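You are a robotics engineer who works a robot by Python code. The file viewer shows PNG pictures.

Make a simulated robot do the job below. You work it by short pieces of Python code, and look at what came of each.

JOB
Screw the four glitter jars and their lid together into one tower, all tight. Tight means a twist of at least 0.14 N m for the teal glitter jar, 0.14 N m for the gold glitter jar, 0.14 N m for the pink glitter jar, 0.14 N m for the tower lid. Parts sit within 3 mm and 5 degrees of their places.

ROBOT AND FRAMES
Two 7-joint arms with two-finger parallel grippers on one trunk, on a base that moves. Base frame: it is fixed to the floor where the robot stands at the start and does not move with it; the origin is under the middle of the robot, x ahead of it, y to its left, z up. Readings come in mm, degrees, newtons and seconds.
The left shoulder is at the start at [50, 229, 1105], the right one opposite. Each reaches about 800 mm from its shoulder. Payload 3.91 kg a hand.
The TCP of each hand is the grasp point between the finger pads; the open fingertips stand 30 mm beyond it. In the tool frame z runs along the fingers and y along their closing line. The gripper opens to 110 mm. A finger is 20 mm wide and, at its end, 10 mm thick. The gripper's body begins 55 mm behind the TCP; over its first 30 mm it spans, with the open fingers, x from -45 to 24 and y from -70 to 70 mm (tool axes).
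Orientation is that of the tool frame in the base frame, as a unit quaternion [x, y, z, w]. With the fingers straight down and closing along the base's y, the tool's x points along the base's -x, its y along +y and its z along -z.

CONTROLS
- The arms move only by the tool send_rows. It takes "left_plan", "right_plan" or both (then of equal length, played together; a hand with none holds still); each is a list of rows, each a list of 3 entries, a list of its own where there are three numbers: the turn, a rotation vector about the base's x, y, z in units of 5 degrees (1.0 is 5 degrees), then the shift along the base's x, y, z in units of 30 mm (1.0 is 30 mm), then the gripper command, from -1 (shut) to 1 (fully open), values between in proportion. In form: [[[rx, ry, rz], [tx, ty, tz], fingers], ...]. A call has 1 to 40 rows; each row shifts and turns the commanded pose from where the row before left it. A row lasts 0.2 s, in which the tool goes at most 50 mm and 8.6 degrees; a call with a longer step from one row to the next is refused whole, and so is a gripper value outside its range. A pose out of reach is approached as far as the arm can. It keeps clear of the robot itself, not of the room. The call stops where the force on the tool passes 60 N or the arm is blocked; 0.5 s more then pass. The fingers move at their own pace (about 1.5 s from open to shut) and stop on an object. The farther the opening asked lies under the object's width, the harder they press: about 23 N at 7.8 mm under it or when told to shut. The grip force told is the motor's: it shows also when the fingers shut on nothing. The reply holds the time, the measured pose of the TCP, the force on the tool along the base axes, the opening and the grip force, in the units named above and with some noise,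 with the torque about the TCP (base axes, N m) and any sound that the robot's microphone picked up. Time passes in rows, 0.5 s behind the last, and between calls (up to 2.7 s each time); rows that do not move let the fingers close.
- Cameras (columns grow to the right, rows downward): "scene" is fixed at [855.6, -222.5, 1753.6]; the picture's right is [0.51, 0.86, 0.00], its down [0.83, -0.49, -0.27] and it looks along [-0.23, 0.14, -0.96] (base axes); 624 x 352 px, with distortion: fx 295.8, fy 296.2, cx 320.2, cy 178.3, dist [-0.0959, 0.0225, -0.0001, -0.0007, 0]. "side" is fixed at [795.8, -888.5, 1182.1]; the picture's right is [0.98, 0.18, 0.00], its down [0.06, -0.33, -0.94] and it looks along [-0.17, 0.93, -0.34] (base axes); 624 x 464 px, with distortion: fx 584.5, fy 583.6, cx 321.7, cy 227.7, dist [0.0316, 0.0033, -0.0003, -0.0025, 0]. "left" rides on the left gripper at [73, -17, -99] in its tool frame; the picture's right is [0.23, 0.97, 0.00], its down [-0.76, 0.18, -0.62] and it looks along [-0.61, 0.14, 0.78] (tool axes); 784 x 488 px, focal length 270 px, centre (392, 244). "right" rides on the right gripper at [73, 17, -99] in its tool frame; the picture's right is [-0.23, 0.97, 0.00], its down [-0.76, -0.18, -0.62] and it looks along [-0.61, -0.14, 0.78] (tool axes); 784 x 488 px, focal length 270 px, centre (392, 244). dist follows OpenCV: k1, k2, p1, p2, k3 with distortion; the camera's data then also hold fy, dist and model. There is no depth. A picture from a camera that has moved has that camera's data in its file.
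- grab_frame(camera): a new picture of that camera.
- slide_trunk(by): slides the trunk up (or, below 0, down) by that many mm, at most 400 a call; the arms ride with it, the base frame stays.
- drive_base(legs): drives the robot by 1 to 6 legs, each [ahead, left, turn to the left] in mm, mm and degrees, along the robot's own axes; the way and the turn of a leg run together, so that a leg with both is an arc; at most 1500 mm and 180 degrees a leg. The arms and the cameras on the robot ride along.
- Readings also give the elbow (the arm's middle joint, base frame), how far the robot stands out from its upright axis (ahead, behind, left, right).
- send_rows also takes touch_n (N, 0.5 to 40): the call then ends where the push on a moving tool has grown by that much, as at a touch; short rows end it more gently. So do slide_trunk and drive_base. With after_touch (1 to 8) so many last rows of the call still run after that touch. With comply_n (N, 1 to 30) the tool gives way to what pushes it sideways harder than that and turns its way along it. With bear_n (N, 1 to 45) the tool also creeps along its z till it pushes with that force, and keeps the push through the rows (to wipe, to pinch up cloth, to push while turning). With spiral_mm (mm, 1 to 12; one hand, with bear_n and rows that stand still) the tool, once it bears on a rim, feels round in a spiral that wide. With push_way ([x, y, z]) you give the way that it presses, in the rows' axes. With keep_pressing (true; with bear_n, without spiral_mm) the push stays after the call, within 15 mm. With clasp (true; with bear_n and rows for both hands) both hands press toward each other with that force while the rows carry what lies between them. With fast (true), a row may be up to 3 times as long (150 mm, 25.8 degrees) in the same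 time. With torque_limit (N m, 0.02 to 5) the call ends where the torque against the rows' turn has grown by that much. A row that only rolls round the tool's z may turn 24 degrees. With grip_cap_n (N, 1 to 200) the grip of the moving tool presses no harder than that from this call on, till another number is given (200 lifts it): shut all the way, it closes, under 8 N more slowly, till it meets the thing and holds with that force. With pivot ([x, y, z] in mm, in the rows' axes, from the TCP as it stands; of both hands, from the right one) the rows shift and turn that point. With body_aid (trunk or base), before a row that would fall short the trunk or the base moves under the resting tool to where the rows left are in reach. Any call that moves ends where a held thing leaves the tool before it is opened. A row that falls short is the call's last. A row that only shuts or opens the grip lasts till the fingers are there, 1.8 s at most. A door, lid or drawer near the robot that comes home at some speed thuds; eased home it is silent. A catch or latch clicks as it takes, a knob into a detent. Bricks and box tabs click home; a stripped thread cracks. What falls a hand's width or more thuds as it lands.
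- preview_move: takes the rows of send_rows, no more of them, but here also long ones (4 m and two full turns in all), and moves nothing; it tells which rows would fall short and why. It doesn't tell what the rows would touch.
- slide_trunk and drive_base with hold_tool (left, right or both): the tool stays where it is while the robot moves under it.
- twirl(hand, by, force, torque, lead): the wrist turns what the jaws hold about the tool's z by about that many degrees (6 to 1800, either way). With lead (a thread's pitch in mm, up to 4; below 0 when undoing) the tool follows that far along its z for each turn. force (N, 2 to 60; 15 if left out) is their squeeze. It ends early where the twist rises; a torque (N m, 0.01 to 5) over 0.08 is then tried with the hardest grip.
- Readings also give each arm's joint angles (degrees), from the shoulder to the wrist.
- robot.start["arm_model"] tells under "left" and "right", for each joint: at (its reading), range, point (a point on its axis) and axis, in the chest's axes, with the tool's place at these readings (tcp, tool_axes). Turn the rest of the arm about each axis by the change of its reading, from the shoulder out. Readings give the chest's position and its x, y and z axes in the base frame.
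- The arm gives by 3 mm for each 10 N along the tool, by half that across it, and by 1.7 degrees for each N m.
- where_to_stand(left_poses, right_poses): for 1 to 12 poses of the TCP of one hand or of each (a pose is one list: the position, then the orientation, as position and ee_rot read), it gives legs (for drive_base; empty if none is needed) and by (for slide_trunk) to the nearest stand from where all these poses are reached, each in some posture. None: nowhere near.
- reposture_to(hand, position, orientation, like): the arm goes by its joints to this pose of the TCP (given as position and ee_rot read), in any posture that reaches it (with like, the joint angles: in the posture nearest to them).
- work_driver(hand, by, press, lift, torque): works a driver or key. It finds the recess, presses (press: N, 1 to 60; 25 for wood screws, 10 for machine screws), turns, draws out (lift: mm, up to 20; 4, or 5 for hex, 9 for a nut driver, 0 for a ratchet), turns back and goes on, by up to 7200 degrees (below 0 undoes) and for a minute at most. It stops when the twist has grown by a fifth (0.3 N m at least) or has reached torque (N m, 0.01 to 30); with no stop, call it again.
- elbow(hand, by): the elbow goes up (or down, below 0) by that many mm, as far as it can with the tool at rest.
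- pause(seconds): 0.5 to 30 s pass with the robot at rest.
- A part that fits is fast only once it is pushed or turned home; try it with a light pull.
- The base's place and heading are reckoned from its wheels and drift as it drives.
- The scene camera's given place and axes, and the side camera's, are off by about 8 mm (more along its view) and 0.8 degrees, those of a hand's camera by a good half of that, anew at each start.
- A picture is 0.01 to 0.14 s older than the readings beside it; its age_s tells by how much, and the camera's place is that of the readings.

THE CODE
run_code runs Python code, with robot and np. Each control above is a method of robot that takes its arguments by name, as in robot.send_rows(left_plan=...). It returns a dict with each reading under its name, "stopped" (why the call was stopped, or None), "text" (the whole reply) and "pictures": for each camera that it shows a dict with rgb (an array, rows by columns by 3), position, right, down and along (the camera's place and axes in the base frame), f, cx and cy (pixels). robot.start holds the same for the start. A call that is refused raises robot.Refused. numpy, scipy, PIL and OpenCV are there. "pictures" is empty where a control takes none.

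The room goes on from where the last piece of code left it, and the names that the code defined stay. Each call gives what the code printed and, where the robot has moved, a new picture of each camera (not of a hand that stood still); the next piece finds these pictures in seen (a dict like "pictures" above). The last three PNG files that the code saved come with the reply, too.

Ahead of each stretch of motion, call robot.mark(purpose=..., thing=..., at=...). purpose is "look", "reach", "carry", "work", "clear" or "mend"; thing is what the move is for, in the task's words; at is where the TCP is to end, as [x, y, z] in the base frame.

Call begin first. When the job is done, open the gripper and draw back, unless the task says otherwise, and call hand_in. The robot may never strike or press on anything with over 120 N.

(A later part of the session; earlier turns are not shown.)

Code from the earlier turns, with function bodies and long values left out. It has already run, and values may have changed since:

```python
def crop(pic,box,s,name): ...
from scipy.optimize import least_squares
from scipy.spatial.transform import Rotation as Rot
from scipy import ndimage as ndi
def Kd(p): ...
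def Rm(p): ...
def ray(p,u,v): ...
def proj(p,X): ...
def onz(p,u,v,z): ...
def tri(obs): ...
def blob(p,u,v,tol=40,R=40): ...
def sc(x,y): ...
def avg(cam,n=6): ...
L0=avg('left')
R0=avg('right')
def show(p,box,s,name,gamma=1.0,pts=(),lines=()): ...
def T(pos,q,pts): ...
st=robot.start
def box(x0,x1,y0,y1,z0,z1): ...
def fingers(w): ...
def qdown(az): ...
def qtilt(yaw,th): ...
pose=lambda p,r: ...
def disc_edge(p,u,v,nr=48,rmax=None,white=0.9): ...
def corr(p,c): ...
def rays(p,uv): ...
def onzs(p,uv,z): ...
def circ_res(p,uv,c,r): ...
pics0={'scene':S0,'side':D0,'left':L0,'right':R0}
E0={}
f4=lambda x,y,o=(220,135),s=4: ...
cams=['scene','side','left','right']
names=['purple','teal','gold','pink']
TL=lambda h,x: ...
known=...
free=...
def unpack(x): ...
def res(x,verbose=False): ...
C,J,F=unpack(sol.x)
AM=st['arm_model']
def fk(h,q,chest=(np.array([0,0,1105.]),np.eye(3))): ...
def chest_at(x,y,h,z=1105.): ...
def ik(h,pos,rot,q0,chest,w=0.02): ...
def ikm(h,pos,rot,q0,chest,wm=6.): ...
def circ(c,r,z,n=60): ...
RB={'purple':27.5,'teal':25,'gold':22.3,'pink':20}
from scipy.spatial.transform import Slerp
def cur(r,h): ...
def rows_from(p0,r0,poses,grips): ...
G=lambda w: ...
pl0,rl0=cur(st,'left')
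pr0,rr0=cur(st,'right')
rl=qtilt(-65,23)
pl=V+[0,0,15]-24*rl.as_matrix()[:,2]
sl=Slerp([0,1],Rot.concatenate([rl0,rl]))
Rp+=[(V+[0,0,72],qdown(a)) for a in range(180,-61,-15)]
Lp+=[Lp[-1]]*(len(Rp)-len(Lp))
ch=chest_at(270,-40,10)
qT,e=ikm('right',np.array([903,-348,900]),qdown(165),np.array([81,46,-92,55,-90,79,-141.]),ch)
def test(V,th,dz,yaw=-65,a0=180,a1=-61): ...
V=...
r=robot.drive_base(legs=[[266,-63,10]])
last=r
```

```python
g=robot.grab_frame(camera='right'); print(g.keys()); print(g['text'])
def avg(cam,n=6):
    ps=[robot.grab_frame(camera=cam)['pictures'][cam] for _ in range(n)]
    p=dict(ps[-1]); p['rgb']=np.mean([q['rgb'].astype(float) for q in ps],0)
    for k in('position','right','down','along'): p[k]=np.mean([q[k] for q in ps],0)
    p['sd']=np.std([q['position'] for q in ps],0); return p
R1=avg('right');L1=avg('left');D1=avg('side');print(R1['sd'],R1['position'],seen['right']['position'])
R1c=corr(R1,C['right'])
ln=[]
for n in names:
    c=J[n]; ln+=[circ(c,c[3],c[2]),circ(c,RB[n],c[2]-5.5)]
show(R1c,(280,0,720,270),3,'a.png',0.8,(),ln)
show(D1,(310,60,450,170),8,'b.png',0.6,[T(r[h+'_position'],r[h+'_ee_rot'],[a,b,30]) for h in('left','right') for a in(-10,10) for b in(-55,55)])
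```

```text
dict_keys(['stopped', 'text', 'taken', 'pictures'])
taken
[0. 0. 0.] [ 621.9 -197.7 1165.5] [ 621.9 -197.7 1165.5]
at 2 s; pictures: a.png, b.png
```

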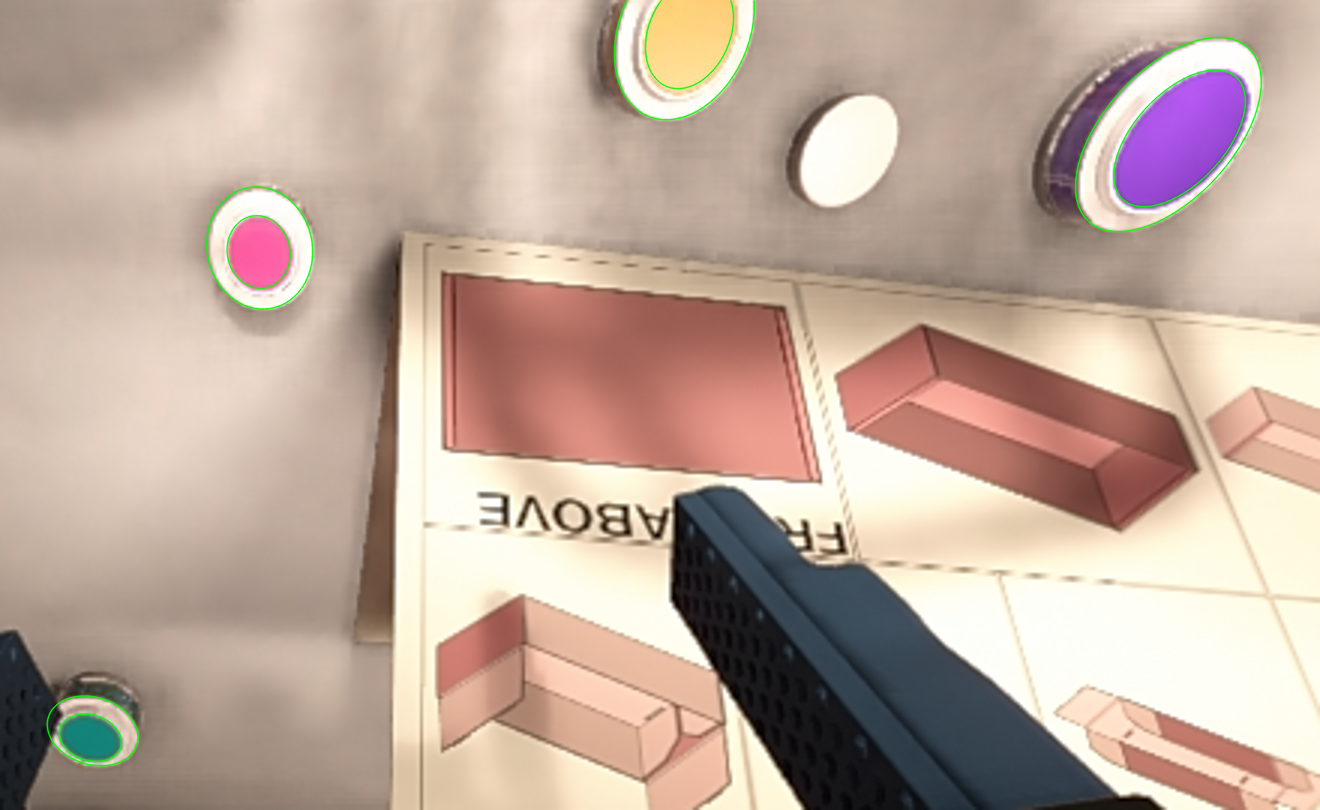

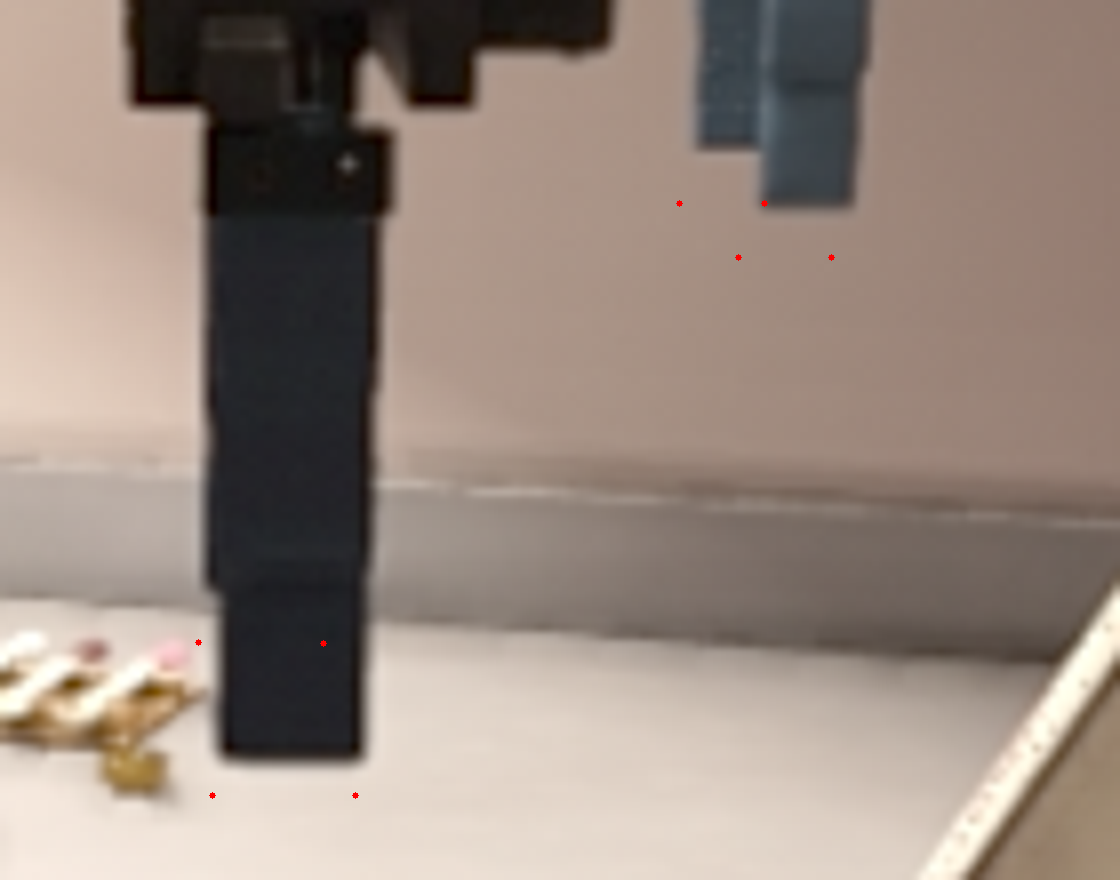

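```python
def chest_of(r): return (np.array(r['chest position'],float),np.array(r['chest axes'],float).T)
ch=chest_of(last)
pT=np.array([901,-348,925.]);rT=qdown(165)
qT,e=ikm('right',pT,rT,np.array([81,46,-92,55,-90,79,-141.]),ch);print(qT,e)
for t in np.linspace(0,1,11):
    q=np.array(last['right_joint angles'])*(1-t)+qT*t; p,A,pts=fk('right',q,ch); print(round(t,1),p.round(0),A[:,2].round(2))
robot.mark(purpose='reach',thing='teal glitter jar',at=[903,-348,824])
r=robot.reposture_to(hand='right',position=pT.tolist(),orientation=rT.as_quat().tolist(),like=qT.tolist()); print(r['text']); last=r
```

```text
[  95.39   48.12  -98.39   58.02  -84.63   88.2  -145.25] 7.083292938632047e-07
0.0 [ 697. -202. 1066.] [-0.  0. -1.]
0.1 [ 731. -294. 1094.] [ 0.11  0.06 -0.99]
0.2 [ 741. -382. 1097.] [ 0.19  0.13 -0.97]
0.3 [ 742. -450. 1072.] [ 0.22  0.2  -0.95]
0.4 [ 744. -488. 1026.] [ 0.22  0.29 -0.93]
0.5 [ 755. -495.  971.] [ 0.19  0.36 -0.91]
0.6 [ 775. -474.  922.] [ 0.12  0.41 -0.9 ]
0.7 [ 803. -438.  889.] [ 0.05  0.41 -0.91]
0.8 [ 833. -398.  876.] [-0.02  0.34 -0.94]
0.9 [ 866. -366.  887.] [-0.04  0.2  -0.98]
1.0 [ 901. -348.  925.] [ 0. -0. -1.]
time: 7.3
left_position: [747.9, 203.5, 1094.2]
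left_ee_rot: [-0.089, 0.996, 0.0, -0.001]
left_ft_force: [-0.3, 0.2, 0.3]
left_moment: [-0.02, 0.02, 0.02]
left_width: 110.1
left_gripper_force: 0.0
left_joint angles: [109.5, 28.6, -87.7, 76.0, 104.2, -105.2, 49.7]
left_elbow: [513.7, 370.7, 1202.2]
right_position: [901.4, -348.4, 924.7]
right_ee_rot: [0.129, 0.992, 0.001, -0.003]
right_ft_force: [-0.7, -0.1, -0.7]
right_moment: [-0.02, -0.01, 0.03]
right_width: 110.2
right_gripper_force: 0.1
right_joint angles: [93.9, 48.2, -96.0, 57.7, -86.0, 89.0, -145.6]
right_elbow: [610.7, -428.4, 1118.2]
trunk travel left (down, up): [-325.0, 178.0]
robot x, y, heading: [262.5, -38.3, 10.2]
stands out: [618.0, 295.0, 424.0, 508.0]
chest position: [267.0, -37.8, 1106.2]
chest axes: [[0.9842, 0.1773, 0.0], [-0.1773, 0.9842, 0.0], [0.0, 0.0, 1.0]]
at 7 s; pictures: scene, right, side
```

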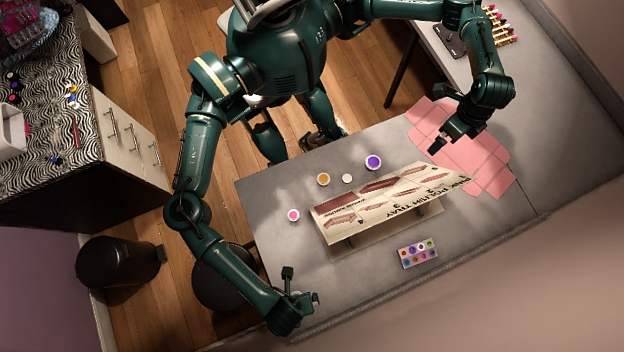

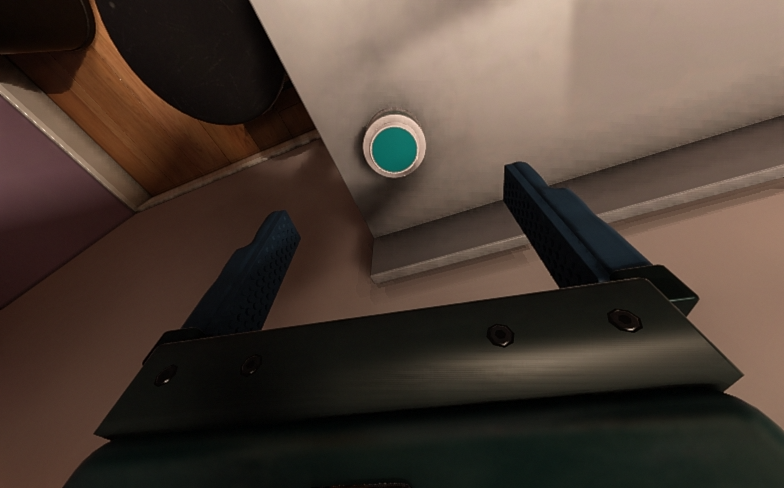

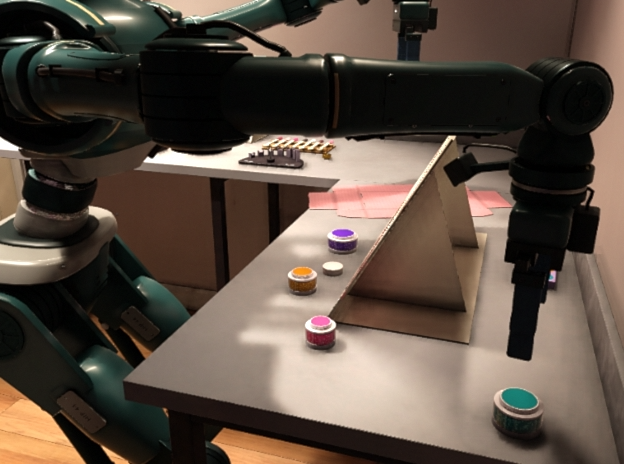

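```python
R2=avg('right');D2=avg('side');S2=avg('scene')
def drift(p,d):
    q=dict(p); Rz=Rot.from_euler('z',d[2],degrees=True).as_matrix(); o=np.array([650,0,0.])
    q['position']=Rz@(np.array(p['position'])-o)+o+[d[0],d[1],0]
    for k in('right','down','along'): q[k]=Rz@np.array(p[k])
    return q
def seed_edge(p,cam,n,c=None):
    c=J[n] if c is None else c
    u,v=proj(corr(p,C[cam]),c[:3])[0]; return disc_edge(p,u,v)
views=[]  # (pic,cam,stage,{name:edge})
for c in cams: views.append((pics0[c],c,0,{n:E0[n,c] for n in names if (n,c) in E0 and (n,c) not in(('gold','right'),('purple','right'))}))
views.append((R1,'right',1,{n:seed_edge(R1,'right',n) for n in('purple','pink','teal')}))
views.append((R2,'right',1,{'teal':seed_edge(R2,'right','teal')}))
r1=dict(left_position=[747.5,203.4,1094.3],left_ee_rot=[-0.089,0.996,0,-0.001],right_position=[697.3,-202.2,1065.8],right_ee_rot=[-0.088,0.996,-0.001,0])
TT=lambda r,h,x:T(r[h+'_position'],r[h+'_ee_rot'],x)
known1=[('side',TT(r1,'right',[0,-63,30]),f4(293,762,(310,60),8),0.8),('side',TT(r1,'left',[0,-63,30]),f4(808,209,(310,60),8),0.8),('side',TT(r1,'left',[10,55,30]),f4(697,150,(310,60),8),0.8)]
def fitall(verbose=False):
    global C,J,F,DR,VN
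    nv=len(views)
    def up(x):
        C_={c:x[6*i:6*i+6] for i,c in enumerate(cams)}; J_={n:np.r_[x[24+3*i:26+3*i],x[36],x[26+3*i]] for i,n in enumerate(names)}
        return C_,J_,x[37:40],x[40:40+3*len(free)].reshape(-1,3),x[40+3*len(free):].reshape(-1,6)
    def f(x,vb=False):
        C_,J_,d,F_,V_=up(x); r=list(d/[2,2,0.2])+list((V_/[.3,.3,.3,.08,.08,.08]).ravel())
        Q0={c:corr(pics0[c],C_[c]) for c in cams}; Q={c:drift(Q0[c],d) for c in cams}
        for c in cams:
            s=(6,6,10,.6,.6,.6) if c in('scene','side') else (3,3,6,.35,.35,.35); r+=list(C_[c]/s)
        for c,X_,uv,s in known: r+=list((proj(Q0[c],X_)[0]-uv)/s)
        for c,X_,uv,s in known1:
            e=proj(Q[c],X_)[0]-uv; r+=list(e/s)
            if vb: print('k1',e)
        for i,(p,c,sg,es) in enumerate(views):
            q=corr(corr(p,C_[c]),V_[i]); q=drift(q,d) if (sg==0 or c in('scene','side')) else q
            for n,e in es.items():
                rr=circ_res(q,e,J_[n][:3],J_[n][3]); rr=rr-0.8*rr.mean(); r+=list(rr/1.0)
                if vb: print(i,c,n,len(e),rr.mean().round(2),rr.std().round(2))
        for p_,ob in zip(F_,free):
            for c,uv in ob: r+=list(proj(Q[c],p_)[0]-uv)
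        return np.array(r)
    x0=np.r_[np.concatenate([C[c] for c in cams]),np.concatenate([J[n][[0,1,3]] for n in names]),J['purple'][2],0,0,0,F.ravel(),np.zeros(6*nv)]
    s=least_squares(f,x0,loss='soft_l1',x_scale='jac'); C,J,DR,F,VN=up(s.x); f(s.x,verbose)
    print(C,J,DR,F[:,2],sep='\n')
fitall(True)
def cal(p,cam): 
    q=corr(p,C[cam]); return drift(q,DR) if cam in('scene','side') else q
# camera box model
def cambox(h):
    s=1 if h=='right' else -1
    o=np.array([73,17*s,-99.]);rt=np.array([-0.23*s,0.97,0]);dn=np.array([-0.76,-0.18*s,-0.62]);al=np.array([-0.61,-0.14*s,0.78])
    return [o+b@np.array([rt,dn,al]) for b in box(-12,12,-12,12,-25,0)]
show(cal(D2,'side'),(430,110,620,280),6,'a.png',0.5,[cal(R2,'right')['position']],[TT(last,'right',b) for b in cambox('right')+box(-45,-24,-18,18,-93,-57)+box(-24,24,-55,55,-101,-54)])
c=J['teal'];show(cal(R2,'right'),(350,100,440,190),10,'b.png',0.8,(),[circ(c,c[3],c[2]),circ(c,25,c[2]-5.5),circ(c,25,c[2]-31.5)])
```

```text
k1 [-0.22 -0.37]
k1 [-0.13  0.02]
k1 [-0.21 -0.01]
0 scene purple 48 -0.01 0.16
0 scene teal 48 -0.01 0.16
0 scene gold 48 -0.03 0.28
0 scene pink 48 -0.03 0.29
1 side purple 48 0.04 0.14
1 side teal 48 0.06 0.15
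1 side gold 48 0.07 0.12
1 side pink 38 0.03 0.15
2 left purple 48 0.04 0.08
2 left gold 48 0.03 0.09
2 left pink 48 0.06 0.13
3 right pink 48 0.05 0.13
4 right purple 28 -0.03 0.15
4 right pink 48 0.01 0.12
4 right teal 48 0.07 0.13
5 right teal 48 0.01 0.1
{'scene': array([-5.99, -2.63,  0.65,  0.18, -0.39, -0.07]), 'side': array([-0.3 , -0.44, 10.2 , -0.54, -0.02, -0.24]), 'left': array([ 1.23,  3.36,  1.28, -0.19, -0.18,  0.01]), 'right': array([-1.3 , -2.33,  9.22, -0.35,  0.36, -0.42])}
{'purple': array([654.33,  91.27, 810.09,  19.44]), 'teal': array([ 903.19, -347.82,  810.09,   17.12]), 'gold': array([618.9 , -84.35, 810.09,  14.05]), 'pink': array([ 674.57, -230.3 ,  810.09,   12.1 ])}
[0.01 0.22 0.09]
[ 778.39  784.34 1043.64  782.51  777.88  781.55  782.26]
at 7 s; pictures: a.png, b.png
```

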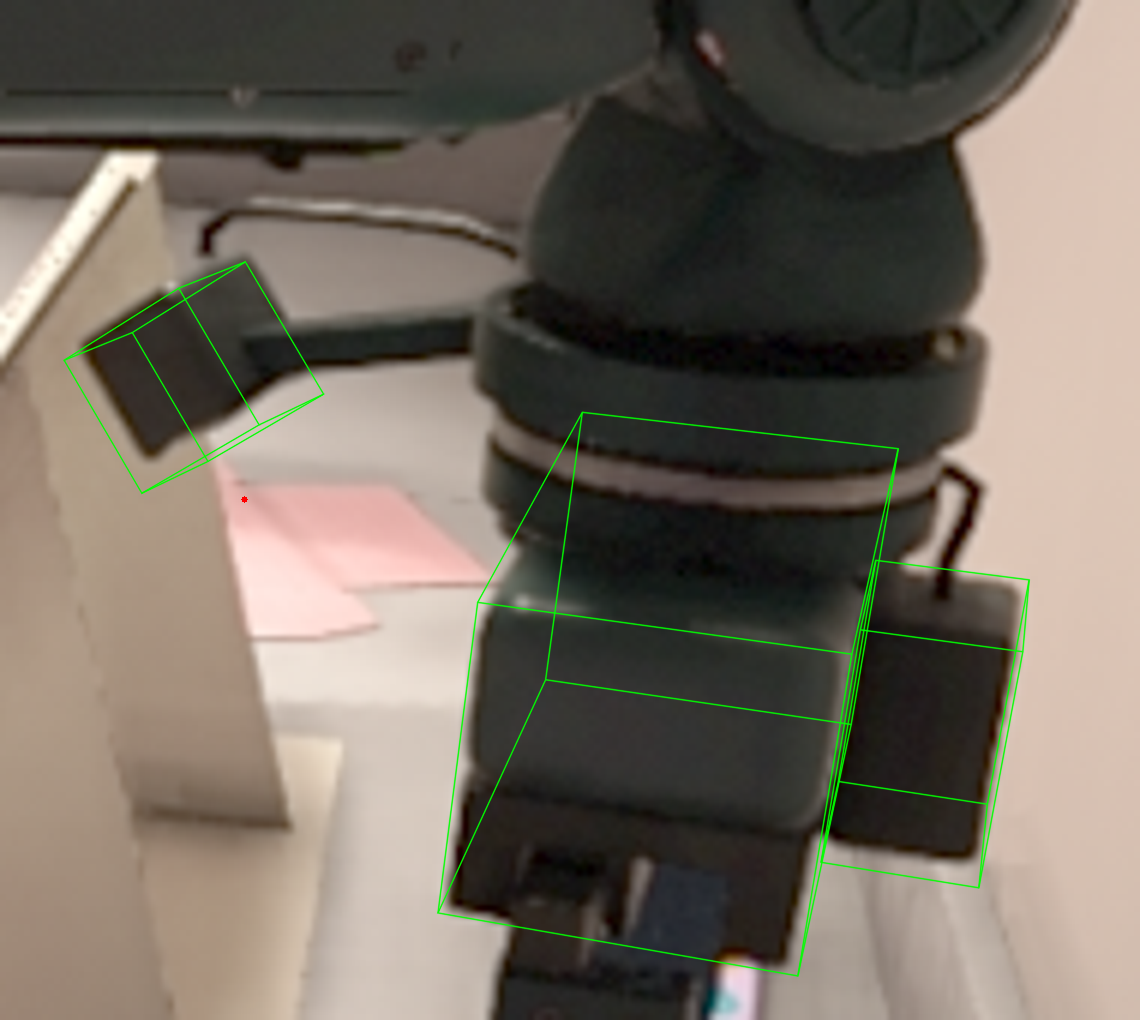

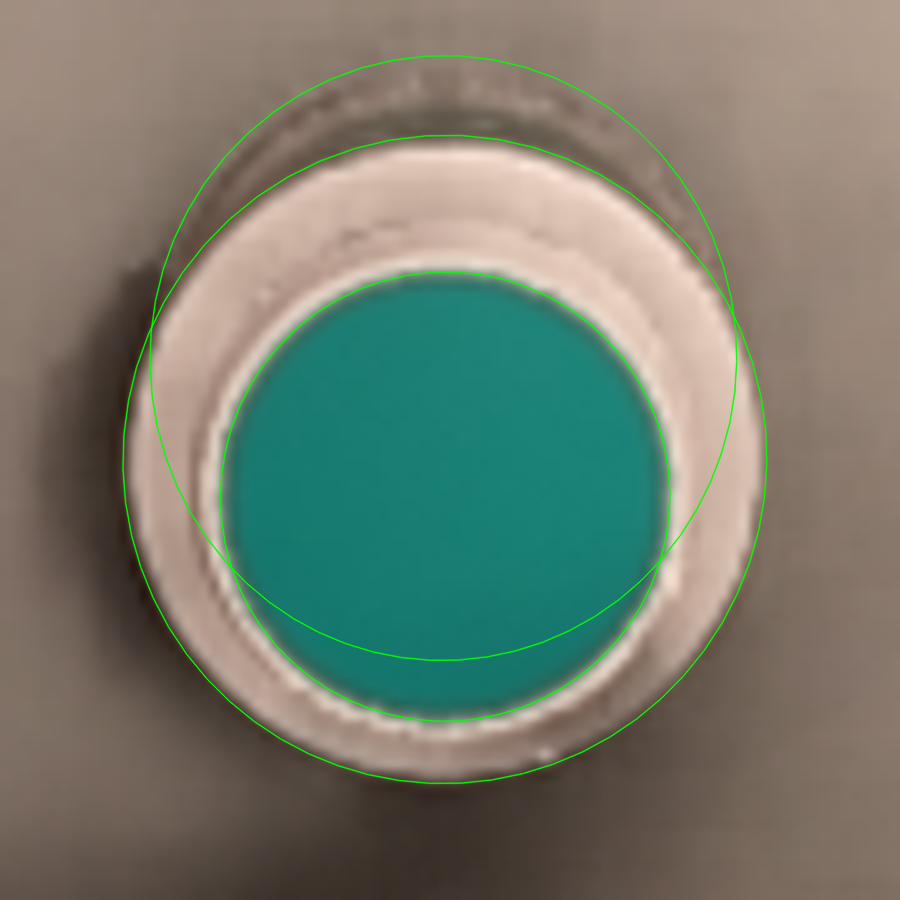

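```python
ZT=778.6
sg0=np.array([673.5,-175,783.]); sdir=np.array([np.sin(np.radians(7.7)),np.cos(np.radians(7.7)),0]); sup=F[2]-sg0; sup-=sdir*(sup@sdir); sup/=np.linalg.norm(sup); sn=np.cross(sdir,sup); sn*=-np.sign(sn[0]); print('sign normal',sn,sup)
def handpts(h,w):
    b=cambox(h)+box(-45,-24,-18,18,-93,-57)+box(-24,24,-56,56,-101,-54)+box(-35,35,-35,35,-190,-101)
    for s in(1,-1): b+=box(-10,10,s*w/2,s*(w/2+10),0,30)+box(-11,11,s*w/2,s*(w/2+16),-54,0)
    return np.concatenate([np.concatenate([np.linspace(a[i],a[i+1],5) for i in range(len(a)-1)]) for a in b])
def sign_d(W):
    d=W-sg0; a=np.clip(d@sdir,0,425); u=np.clip(d@sup,0,302)
    return np.linalg.norm(d-a[:,None]*sdir-u[:,None]*sup,axis=1).min()
def clear(h,poses,ws):
    if np.isscalar(ws): ws=[ws]*len(poses)
    o=[]
    for (p,r_),w in zip(poses,ws):
        W=p+r_.apply(handpts(h,w)); o.append((W[:,2].min()-ZT,sign_d(W)))
    return np.array(o)
def ease(n): 
    t=np.linspace(0,1,n+1)[1:]; return 0.45*t+0.55*(3*t*t-2*t**3)
def bez(ps,t):
    ps=[np.array(p,float) for p in ps]
    while len(ps)>1: ps=[a+(b-a)*t for a,b in zip(ps[:-1],ps[1:])]
    return ps[0]
def rotslerp(a,b,t): return Rot.from_rotvec((b*a.inv()).as_rotvec()*t)*a
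RL=qtilt(-65,23); zl=RL.as_matrix()[:,2]
PLg=np.r_[J['purple'][:2],ZT+15]-24*zl; PLpre=PLg-45*zl
pl0,rl0=cur(last,'left');pr0,rr0=cur(last,'right')
n=22; ts=ease(n)
Lp=[(bez([pl0,[660,210,980],PLpre-40*zl+[0,0,25],PLpre],t),rotslerp(rl0,RL,t)) for t in ts]
PRg=np.r_[J['teal'][:2],823.6]
Rp=[(bez([pr0,np.r_[PRg[:2],880],PRg],t),rotslerp(rr0,qdown(165),t)) for t in ts]
wl=np.linspace(110,76,n); wr=np.interp(np.arange(n),[0,12],[110,66])
print(clear('left',Lp,wl).T.round(0))
lrows=rows_from(pl0,rl0,Lp,G(wl)); rrows=rows_from(pr0,rr0,Rp,G(wr))
print(max(np.linalg.norm(a[0])*5 for a in lrows))
print(robot.preview_move(left_plan=lrows,right_plan=rrows)['text'])
q=np.array(last['left_joint angles']);ch=chest_of(last)
for p,r_ in Lp[1::3]+[(PLg,RL)]:
    q,e=ik('left',p,r_,q,ch); print(q.round(0),round(e,1),fk('left',q,ch)[2][3].round(0))
```

```text
sign normal [-0.86  0.12  0.49] [ 0.49 -0.07  0.87]
[[276. 263. 249. 233. 215. 197. 178. 159. 140. 122. 106.  90.  76.  64.  53.  44.  37.  32.  28.  25.  22.  21.]
 [ 93.  94.  94.  94.  94.  93.  91.  89.  87.  84.  80.  77.  72.  68.  64.  59.  55.  51.  47.  44.  41.  39.]]
6.871816370503884
every row is in reach
[ 107.   32.  -87.   81.  107. -103.   56.] 0.0 [ 506.  388. 1188.]
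[102.  40. -87.  89. 112. -96.  68.] 0.0 [ 484.  421. 1160.]
[ 95.  49. -88.  99. 116. -84.  80.] 0.0 [ 450.  453. 1125.]
[ 86.  58. -89. 107. 119. -68.  89.] 0.0 [ 410.  476. 1093.]
[ 76.  64. -92. 111. 124. -51.  94.] 0.0 [ 376.  488. 1069.]
[ 66.  66. -92. 113. 130. -35.  94.] 0.0 [ 357.  490. 1047.]
[ 57.  66. -89. 114. 138. -24.  92.] 0.0 [ 347.  488. 1026.]
[ 54.  57. -91. 110. 139. -15.  94.] 0.0 [378. 468. 996.]
at 7 s; pictures: scene, side
```

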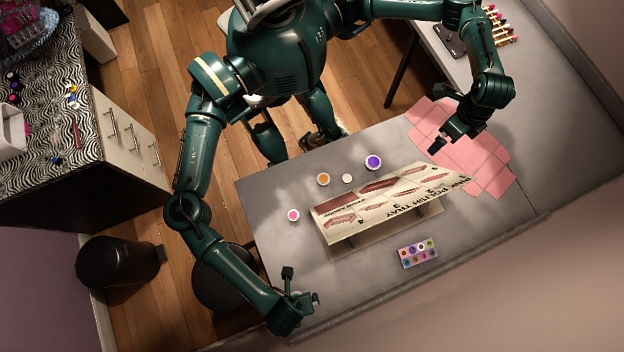

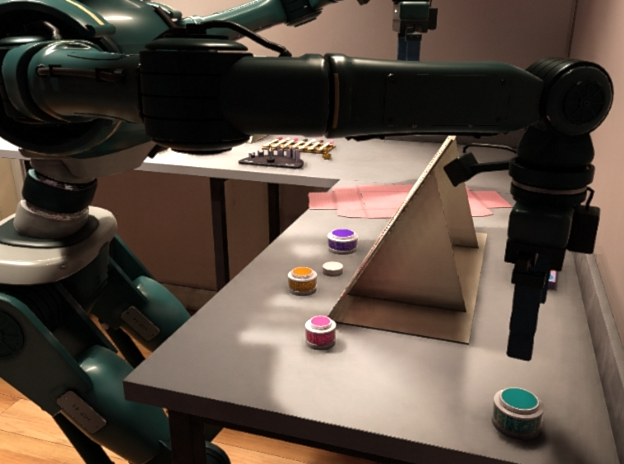

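```python
robot.mark(purpose='reach',thing='teal glitter jar (right hand) and purple glitter jar (left hand)',at=PRg.tolist())
r=robot.send_rows(left_plan=lrows,right_plan=rrows); print(r['text']); last=r
def err(r,h,p,rot):
    a,b=cur(r,h); print(h,'pos err',a-p,'rot err',np.degrees((b*rot.inv()).as_rotvec()))
err(r,'left',PLpre,RL);err(r,'right',PRg,qdown(165))
```

```text
time: 12.5
left_position: [628.2, 147.6, 822.3]
left_ee_rot: [0.704, -0.45, 0.464, 0.294]
left_ft_force: [0.8, 0.7, -0.4]
left_moment: [0.03, 0.01, 0.03]
left_width: 76.3
left_gripper_force: 0.1
left_joint angles: [50.0, 64.8, -84.6, 113.8, 139.5, -20.1, 93.1]
left_elbow: [343.6, 484.0, 1011.1]
right_position: [902.1, -346.9, 822.8]
right_ee_rot: [0.129, 0.992, -0.003, 0.003]
right_ft_force: [-0.3, -0.3, 0.3]
right_moment: [-0.05, 0.02, 0.03]
right_width: 66.2
right_gripper_force: 0.0
right_joint angles: [83.6, 46.3, -98.0, 55.0, -86.8, 76.9, -146.1]
right_elbow: [617.8, -423.7, 1077.5]
left joints allow a turn about the tool's z of: [290.0, -100.0]
right joints allow a turn about the tool's z of: [320.0, -20.0]
trunk travel left (down, up): [-325.0, 178.0]
robot x, y, heading: [262.5, -38.3, 10.2]
stands out: [617.0, 295.0, 565.0, 501.0]
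chest position: [267.0, -37.8, 1105.8]
chest axes: [[0.9842, 0.1773, 0.0], [-0.1773, 0.9842, 0.0], [0.0, 0.0, 1.0]]
left pos err [ 0.71 -1.24  1.74] rot err [ 0.41 -0.04 -0.04]
right pos err [-1.09  0.92 -0.8 ] rot err [-0.39 -0.3   0.18]
at 12 s; pictures: scene, right, left, side
```

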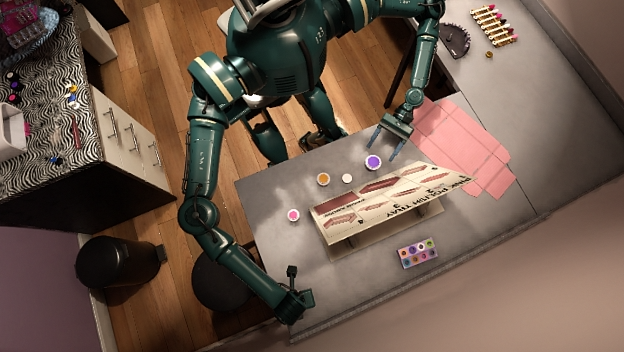

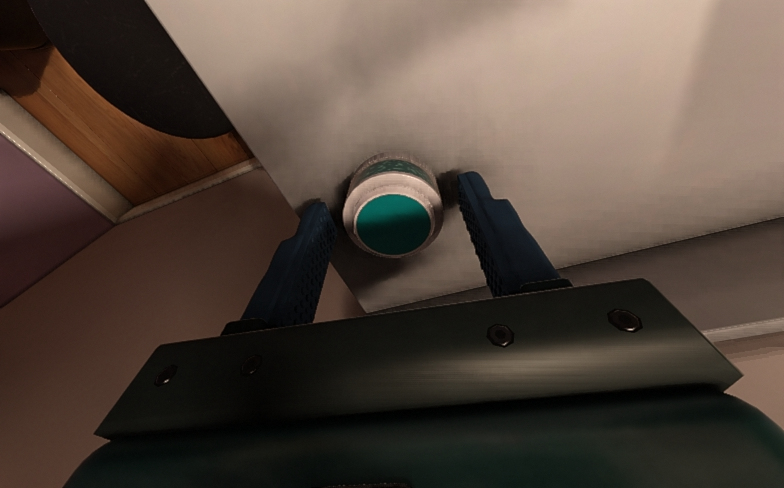

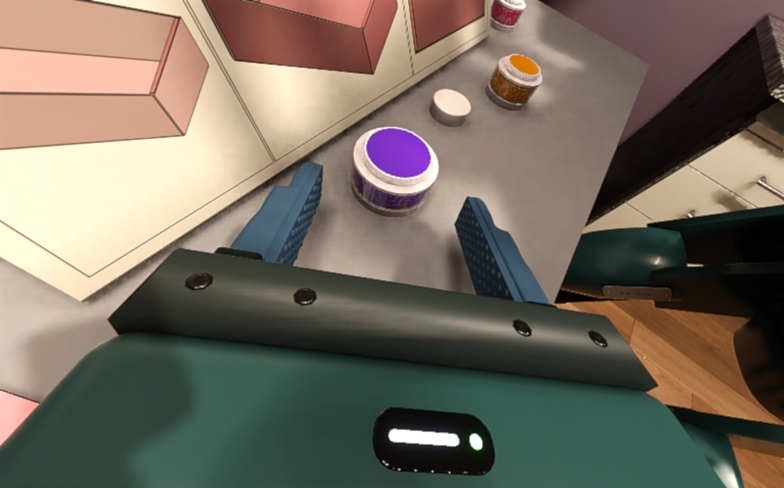

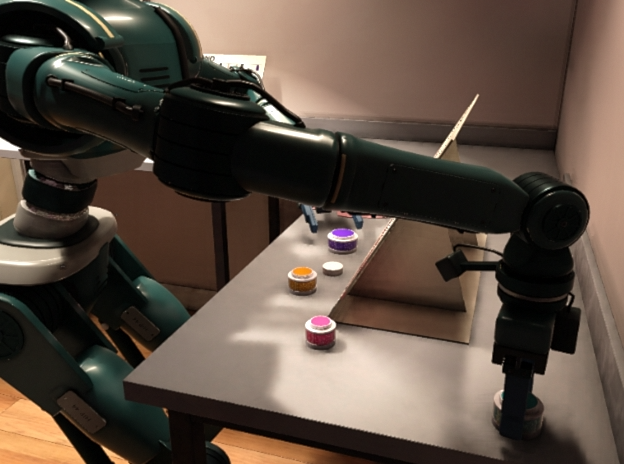

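```python
R3=avg('right');L3=avg('left');D3=avg('side')
def sat(rgb):
    im=np.clip(rgb.astype(float),1,255); return (im.max(2)-im.min(2))/im.max(2)
def guided(q,c,r,img,sign=1,half=4,n=72,thr=0.0,angs=None):
    """edge near a predicted circle; sign=+1: img rises outward"""
    t=np.linspace(0,2*np.pi,n,endpoint=False) if angs is None else np.radians(angs)
    W=np.c_[c[0]+r*np.cos(t),c[1]+r*np.sin(t),np.full(len(t),c[2])]
    a=proj(q,W); tg=proj(q,W+0.2*np.c_[-np.sin(t),np.cos(t),0*t])-a; nn=np.c_[tg[:,1],-tg[:,0]]; nn/=np.linalg.norm(nn,axis=1)[:,None]
    cc=proj(q,c[:3])[0]; nn*=np.sign(((a-cc)*nn).sum(1))[:,None]
    s=np.arange(-half,half+.01,.1); out=[];gs=[]
    for p0,n0 in zip(a,nn):
        xy=p0+s[:,None]*n0
        if xy.min()<1 or xy[:,0].max()>img.shape[1]-2 or xy[:,1].max()>img.shape[0]-2: continue
        g=sign*ndi.gaussian_filter1d(ndi.map_coordinates(img,[xy[:,1],xy[:,0]],order=1),6,order=1,mode='nearest')*10
        i=np.argmax(g)
        if 3<i<len(s)-4 and g[i]>thr: out.append(xy[i]);gs.append(g[i])
    return np.array(out)
CHN={'teal':0,'purple':1,'gold':2,'pink':1}
def logch(p,n): return np.sqrt(np.clip(p['rgb'][...,CHN[n]].astype(float),0,255))
def gedge(p,cam,n,c=None,half=4):
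    c=J[n] if c is None else c
    q=cal(p,cam); e=guided(q,c,J[n][3],p['rgb'][...,CHN[n]].astype(float),1,half,48,8); return e
eR=gedge(R3,'right','teal'); eL={n:gedge(L3,'left',n,half=3) for n in('purple','gold')}
views.append((R3,'right',1,{'teal':eR})); views.append((L3,'left',1,eL))
free.append([('scene',sc(790,325)),('left',(412,230)),('right',(697,241))]) if False else None
fitall(True); print(VN)
c=J['teal'];show(cal(R3,'right'),(290,140,500,280),6,'a.png',0.7,(),[circ(c,c[3],c[2]),circ(c,25,c[2]-5.5),circ(c,25,c[2]-31.5)]+[TT(last,'right',b) for b in fingers(66.2)])
c=J['purple'];show(cal(L3,'left'),(280,100,510,260),6,'b.png',1,(),[circ(c,c[3],c[2]),circ(c,27.5,c[2]-5.5),circ(c,27.5,c[2]-31.5)]+[TT(last,'left',b) for b in fingers(76.3)])
```

```text
k1 [-0.24 -0.66]
k1 [-0.07 -0.06]
k1 [-0.12 -0.05]
0 scene purple 48 -0.0 0.15
0 scene teal 48 0.01 0.17
0 scene gold 48 -0.01 0.28
0 scene pink 48 -0.03 0.29
1 side purple 48 0.06 0.15
1 side teal 48 0.09 0.12
1 side gold 48 0.09 0.11
1 side pink 38 0.04 0.16
2 left purple 48 0.07 0.09
2 left gold 48 0.07 0.09
2 left pink 48 0.06 0.14
3 right pink 48 0.05 0.13
4 right purple 28 0.02 0.14
4 right pink 48 0.01 0.12
4 right teal 48 0.1 0.13
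5 right teal 48 0.06 0.11
6 right teal 48 -0.03 0.13
7 left purple 48 0.01 0.12
7 left gold 48 0.04 0.15
{'scene': array([-6.7 , -2.18,  0.37,  0.2 , -0.35, -0.07]), 'side': array([-0.2 ,  0.17,  9.54, -0.51, -0.02, -0.21]), 'left': array([ 0.99,  3.57,  1.14, -0.12, -0.08,  0.07]), 'right': array([-1.09, -2.08,  9.44, -0.25,  0.31, -0.49])}
{'purple': array([653.85,  91.49, 809.11,  19.69]), 'teal': array([ 903.32, -348.06,  809.11,   17.38]), 'gold': array([618.67, -84.47, 809.11,  14.38]), 'pink': array([ 674.36, -230.47,  809.11,   12.13])}
[-0.29  0.12  0.13]
[ 778.04  783.5  1043.43  781.89  777.34  781.05  781.8 ]
[[ 0.03  0.02  0.02 -0.02  0.04  0.01]
 [ 0.03  0.06 -0.01 -0.05  0.02 -0.02]
 [ 0.    0.   -0.03  0.01 -0.02 -0.03]
 [ 0.    0.   -0.   -0.    0.    0.  ]
 [ 0.05 -0.07 -0.02  0.02  0.01 -0.  ]
 [-0.05 -0.01 -0.01  0.   -0.01 -0.  ]
 [ 0.06  0.07  0.02 -0.01  0.01  0.  ]
 [ 0.04 -0.02 -0.03  0.01  0.03  0.03]]
at 12 s; pictures: a.png, b.png
```

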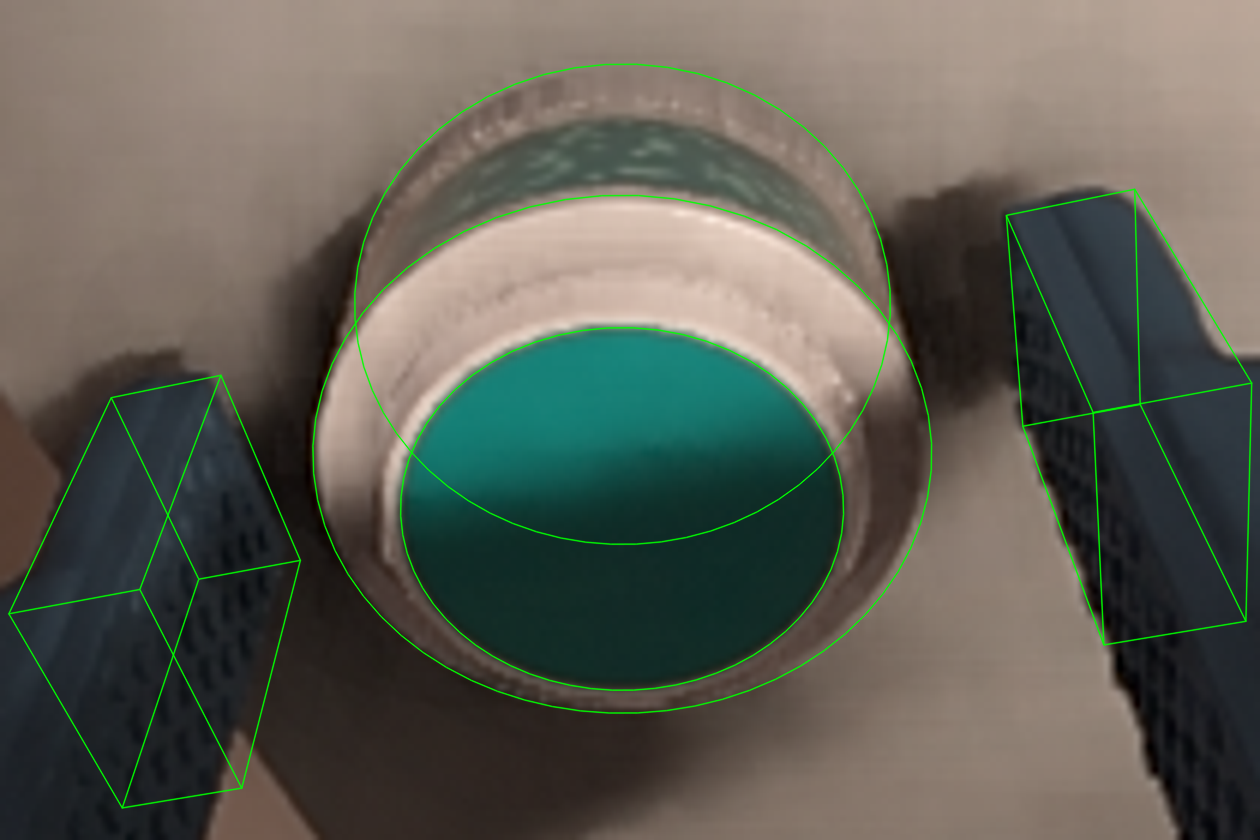

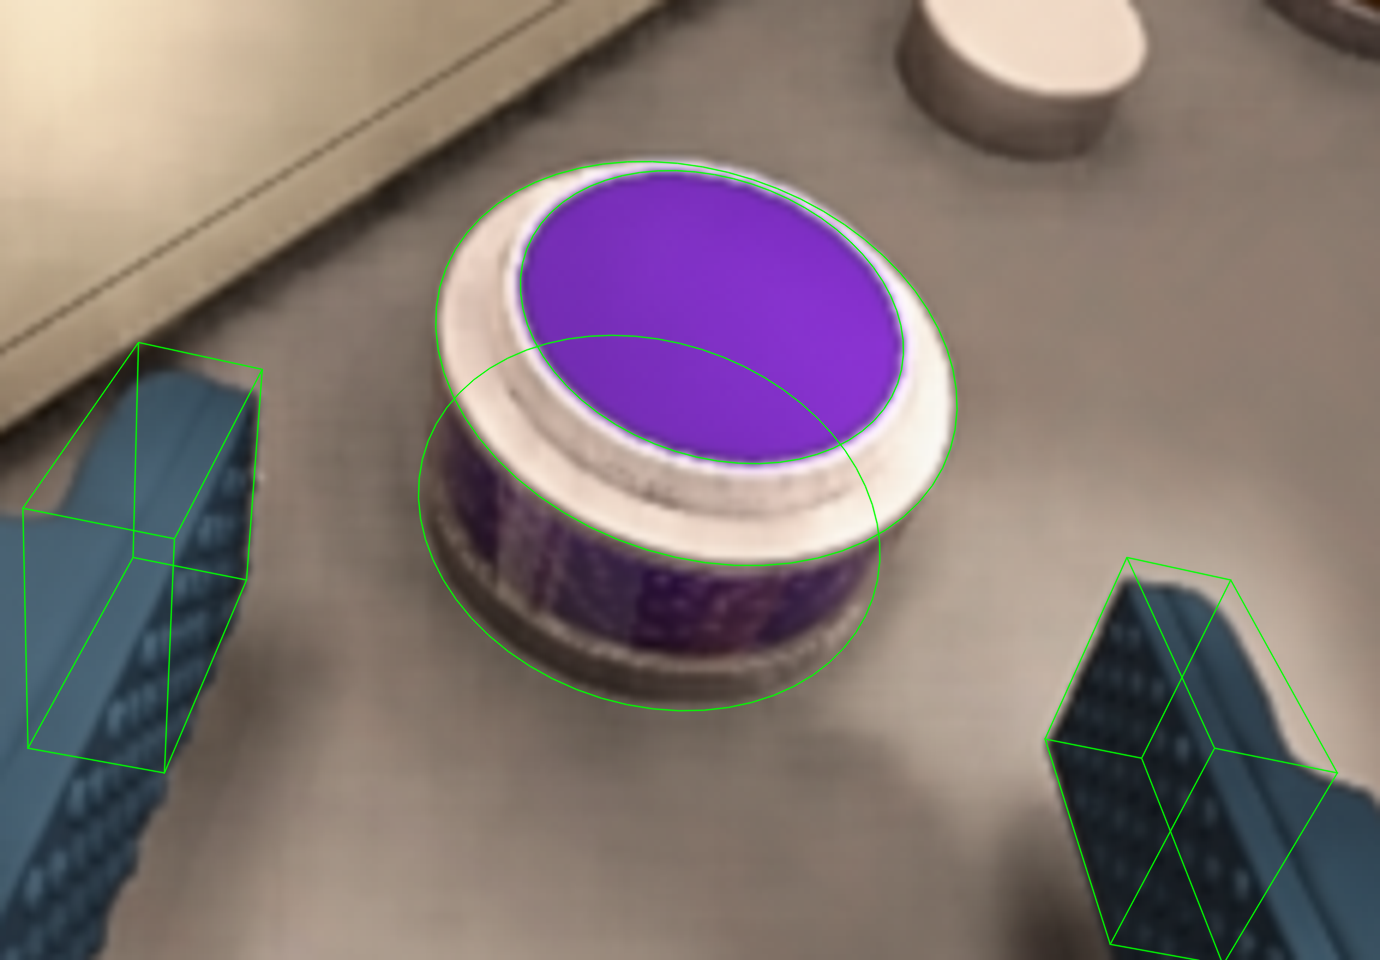

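```python
ZT=777.9
PLg=np.r_[J['purple'][:2],ZT+15]-24*zl
PRg=np.r_[J['teal'][:2],822.7]
pr0,rr0=cur(last,'right'); pl0,rl0=cur(last,'left'); pl0=(pl0+PLpre)/2
n=8; ts=ease(n)
Lp=[(pl0+(PLg-pl0)*t,RL) for t in ts]
tr=np.array([.6,1,1,1,1,1,1,1])
Rp=[(pr0+(PRg-pr0)*t,rotslerp(rr0,qdown(165),t)) for t in tr]
wl=np.linspace(76,66,n); gr=[G(62),G(58),G(54),G(50),-1,-1,-1,-1]
print(clear('left',Lp,wl).T.round(1))
robot.mark(purpose='reach',thing='teal glitter jar (right hand) and purple glitter jar (left hand)',at=PRg.tolist())
r=robot.send_rows(left_plan=rows_from(pl0,RL,Lp,G(wl)),right_plan=rows_from(pr0,rr0,Rp,gr)); print(r['text']); last=r
err(r,'left',PLg,RL);err(r,'right',PRg,qdown(165))
```

```text
[[21.1 18.8 16.  13.  10.   7.3  5.   3.5]
 [37.2 34.5 31.2 27.6 24.2 21.2 18.7 17.3]]
time: 14.6
left_position: [643.2, 111.0, 802.3]
left_ee_rot: [0.702, -0.451, 0.464, 0.296]
left_ft_force: [0.4, 0.1, 0.8]
left_moment: [0.01, 0.02, -0.01]
left_width: 70.0
left_gripper_force: 0.4
left_joint angles: [51.7, 57.1, -88.5, 110.4, 135.4, -15.4, 96.7]
left_elbow: [378.0, 469.0, 995.2]
right_position: [903.3, -349.3, 823.5]
right_ee_rot: [0.134, 0.991, 0.002, 0.001]
right_ft_force: [-0.5, -1.1, 0.1]
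right_moment: [0.01, 0.0, 0.0]
right_width: 47.5
right_gripper_force: 22.9
right_joint angles: [83.4, 46.2, -97.7, 54.1, -86.3, 77.1, -146.5]
right_elbow: [617.3, -417.1, 1076.7]
left joints allow a turn about the tool's z of: [290.0, -100.0]
right joints allow a turn about the tool's z of: [320.0, -20.0]
trunk travel left (down, up): [-325.0, 178.0]
robot x, y, heading: [262.5, -38.4, 10.2]
stands out: [618.0, 295.0, 541.0, 501.0]
chest position: [267.0, -37.8, 1105.8]
chest axes: [[0.9842, 0.1773, 0.0], [-0.1773, 0.9842, 0.0], [0.0, 0.0, 1.0]]
left pos err [-1.31 -0.51  0.02] rot err [ 0.24 -0.08 -0.33]
right pos err [-0.02 -1.24  0.8 ] rot err [ 0.21 -0.14 -0.4 ]
at 15 s; pictures: scene, right, left, side
```

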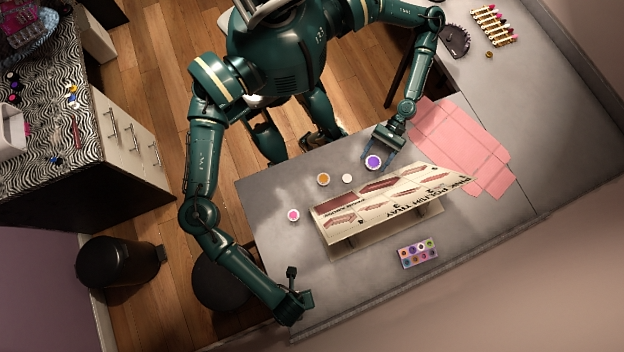

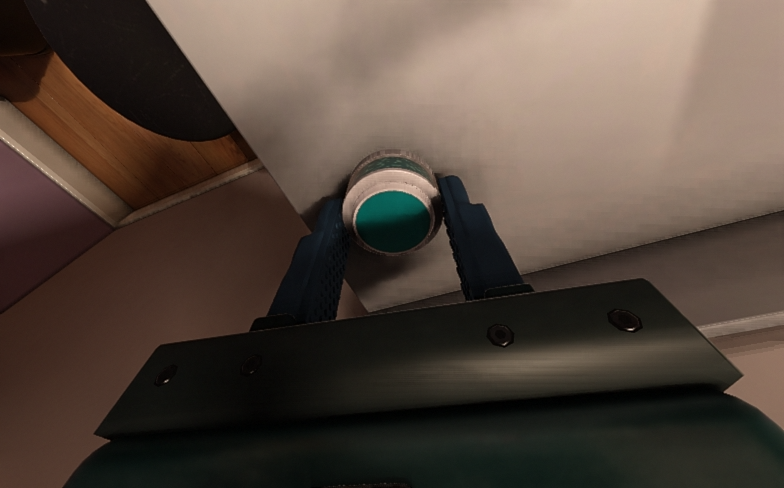

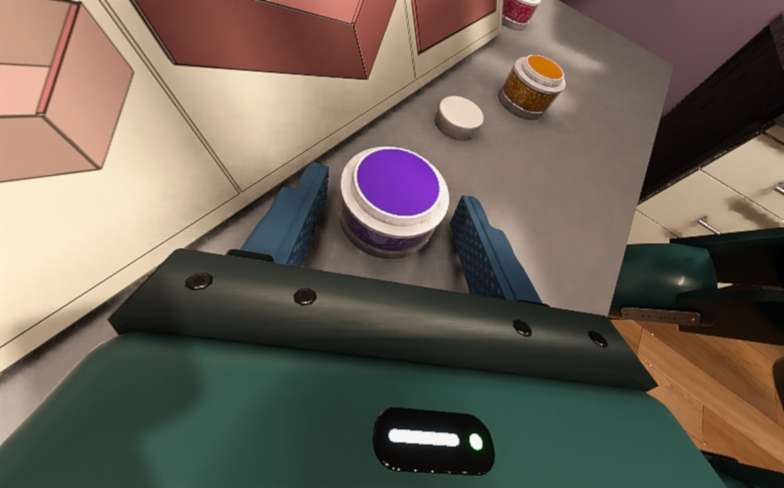

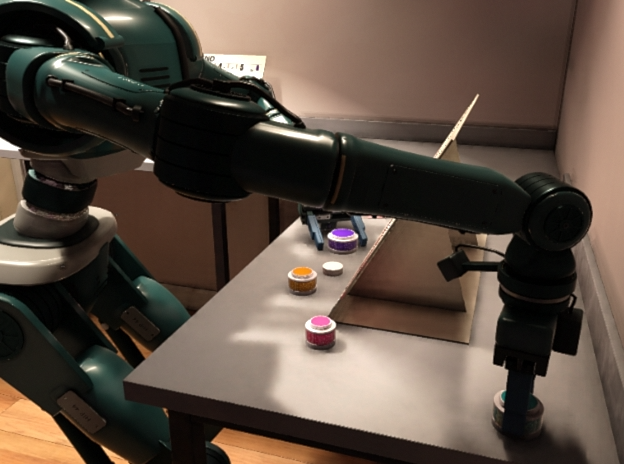

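```python
R4=avg('right');L4=avg('left')
def mount(p,pos,q):
    r_=Rot.from_quat(q); return r_.inv().apply(p['position']-np.array(pos)), np.degrees((r_.inv()*Rot.from_matrix(Rm(p).T)).as_rotvec())
for p,pos,q in[(R0,st['right_position'],st['right_ee_rot']),(R1,r1['right_position'],r1['right_ee_rot']),(R2,[901.4,-348.4,924.7],[0.129,0.992,0.001,-0.003]),(R3,[902.1,-346.9,822.8],[0.129,0.992,-0.003,0.003]),(R4,last['right_position'],last['right_ee_rot'])]: print('R',*mount(p,pos,q))
for p,pos,q in[(L0,st['left_position'],st['left_ee_rot']),(L1,r1['left_position'],r1['left_ee_rot']),(L3,[628.2,147.6,822.3],[0.704,-0.45,0.464,0.294]),(L4,last['left_position'],last['left_ee_rot'])]: print('L',*mount(p,pos,q))
def fitc(q,e,c0,r,freez=False):
    if freez: s=least_squares(lambda x:circ_res(q,e,x,r),c0[:3],loss='soft_l1',f_scale=.3); return s.x,s.fun.std()
    s=least_squares(lambda x:circ_res(q,e,np.r_[x[:2],c0[2]],x[2]),np.r_[c0[:2],r],loss='soft_l1',f_scale=.3); return s.x,s.fun.std()
e=gedge(R4,'right','teal'); print('teal',fitc(cal(R4,'right'),e,J['teal'],17.4),fitc(cal(R4,'right'),e,J['teal'],J['teal'][3],True))
for n in('purple','gold'):
    e=gedge(L4,'left',n,half=3); print(n,fitc(cal(L4,'left'),e,J[n],J[n][3]),J[n])
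```

```text
R [ 73.17  17.34 -99.17] [-27.32 -34.6   98.8 ]
R [ 73.46  17.45 -99.72] [-27.42 -34.42  98.7 ]
R [ 73.45  17.78 -99.02] [-27.36 -34.6   98.74]
R [ 74.18  16.92 -99.49] [-27.32 -34.46  98.87]
R [ 73.45  17.18 -99.23] [-27.46 -34.62  98.81]
L [ 72.5 -18.2 -97.9] [-32.42 -25.82  73.8 ]
L [ 72.7  -17.81 -97.36] [-32.57 -25.83  73.7 ]
L [ 70.84 -18.32 -98.63] [-32.49 -25.74  73.76]
L [ 72.56 -17.21 -97.93] [-32.47 -25.95  73.62]
teal (array([ 904.25, -349.92,   17.53]), np.float64(0.21569778264820383)) (array([ 903.7 , -349.63,  810.01]), np.float64(0.2156977848397474))
purple (array([653.16,  89.98,  19.8 ]), np.float64(0.8393740420397919)) [653.85  91.49 809.11  19.69]
gold (array([617.89, -86.42,  14.28]), np.float64(0.21792599829403647)) [618.67 -84.47 809.11  14.38]
at 15 s; pictures: none, as the robot has not moved
```

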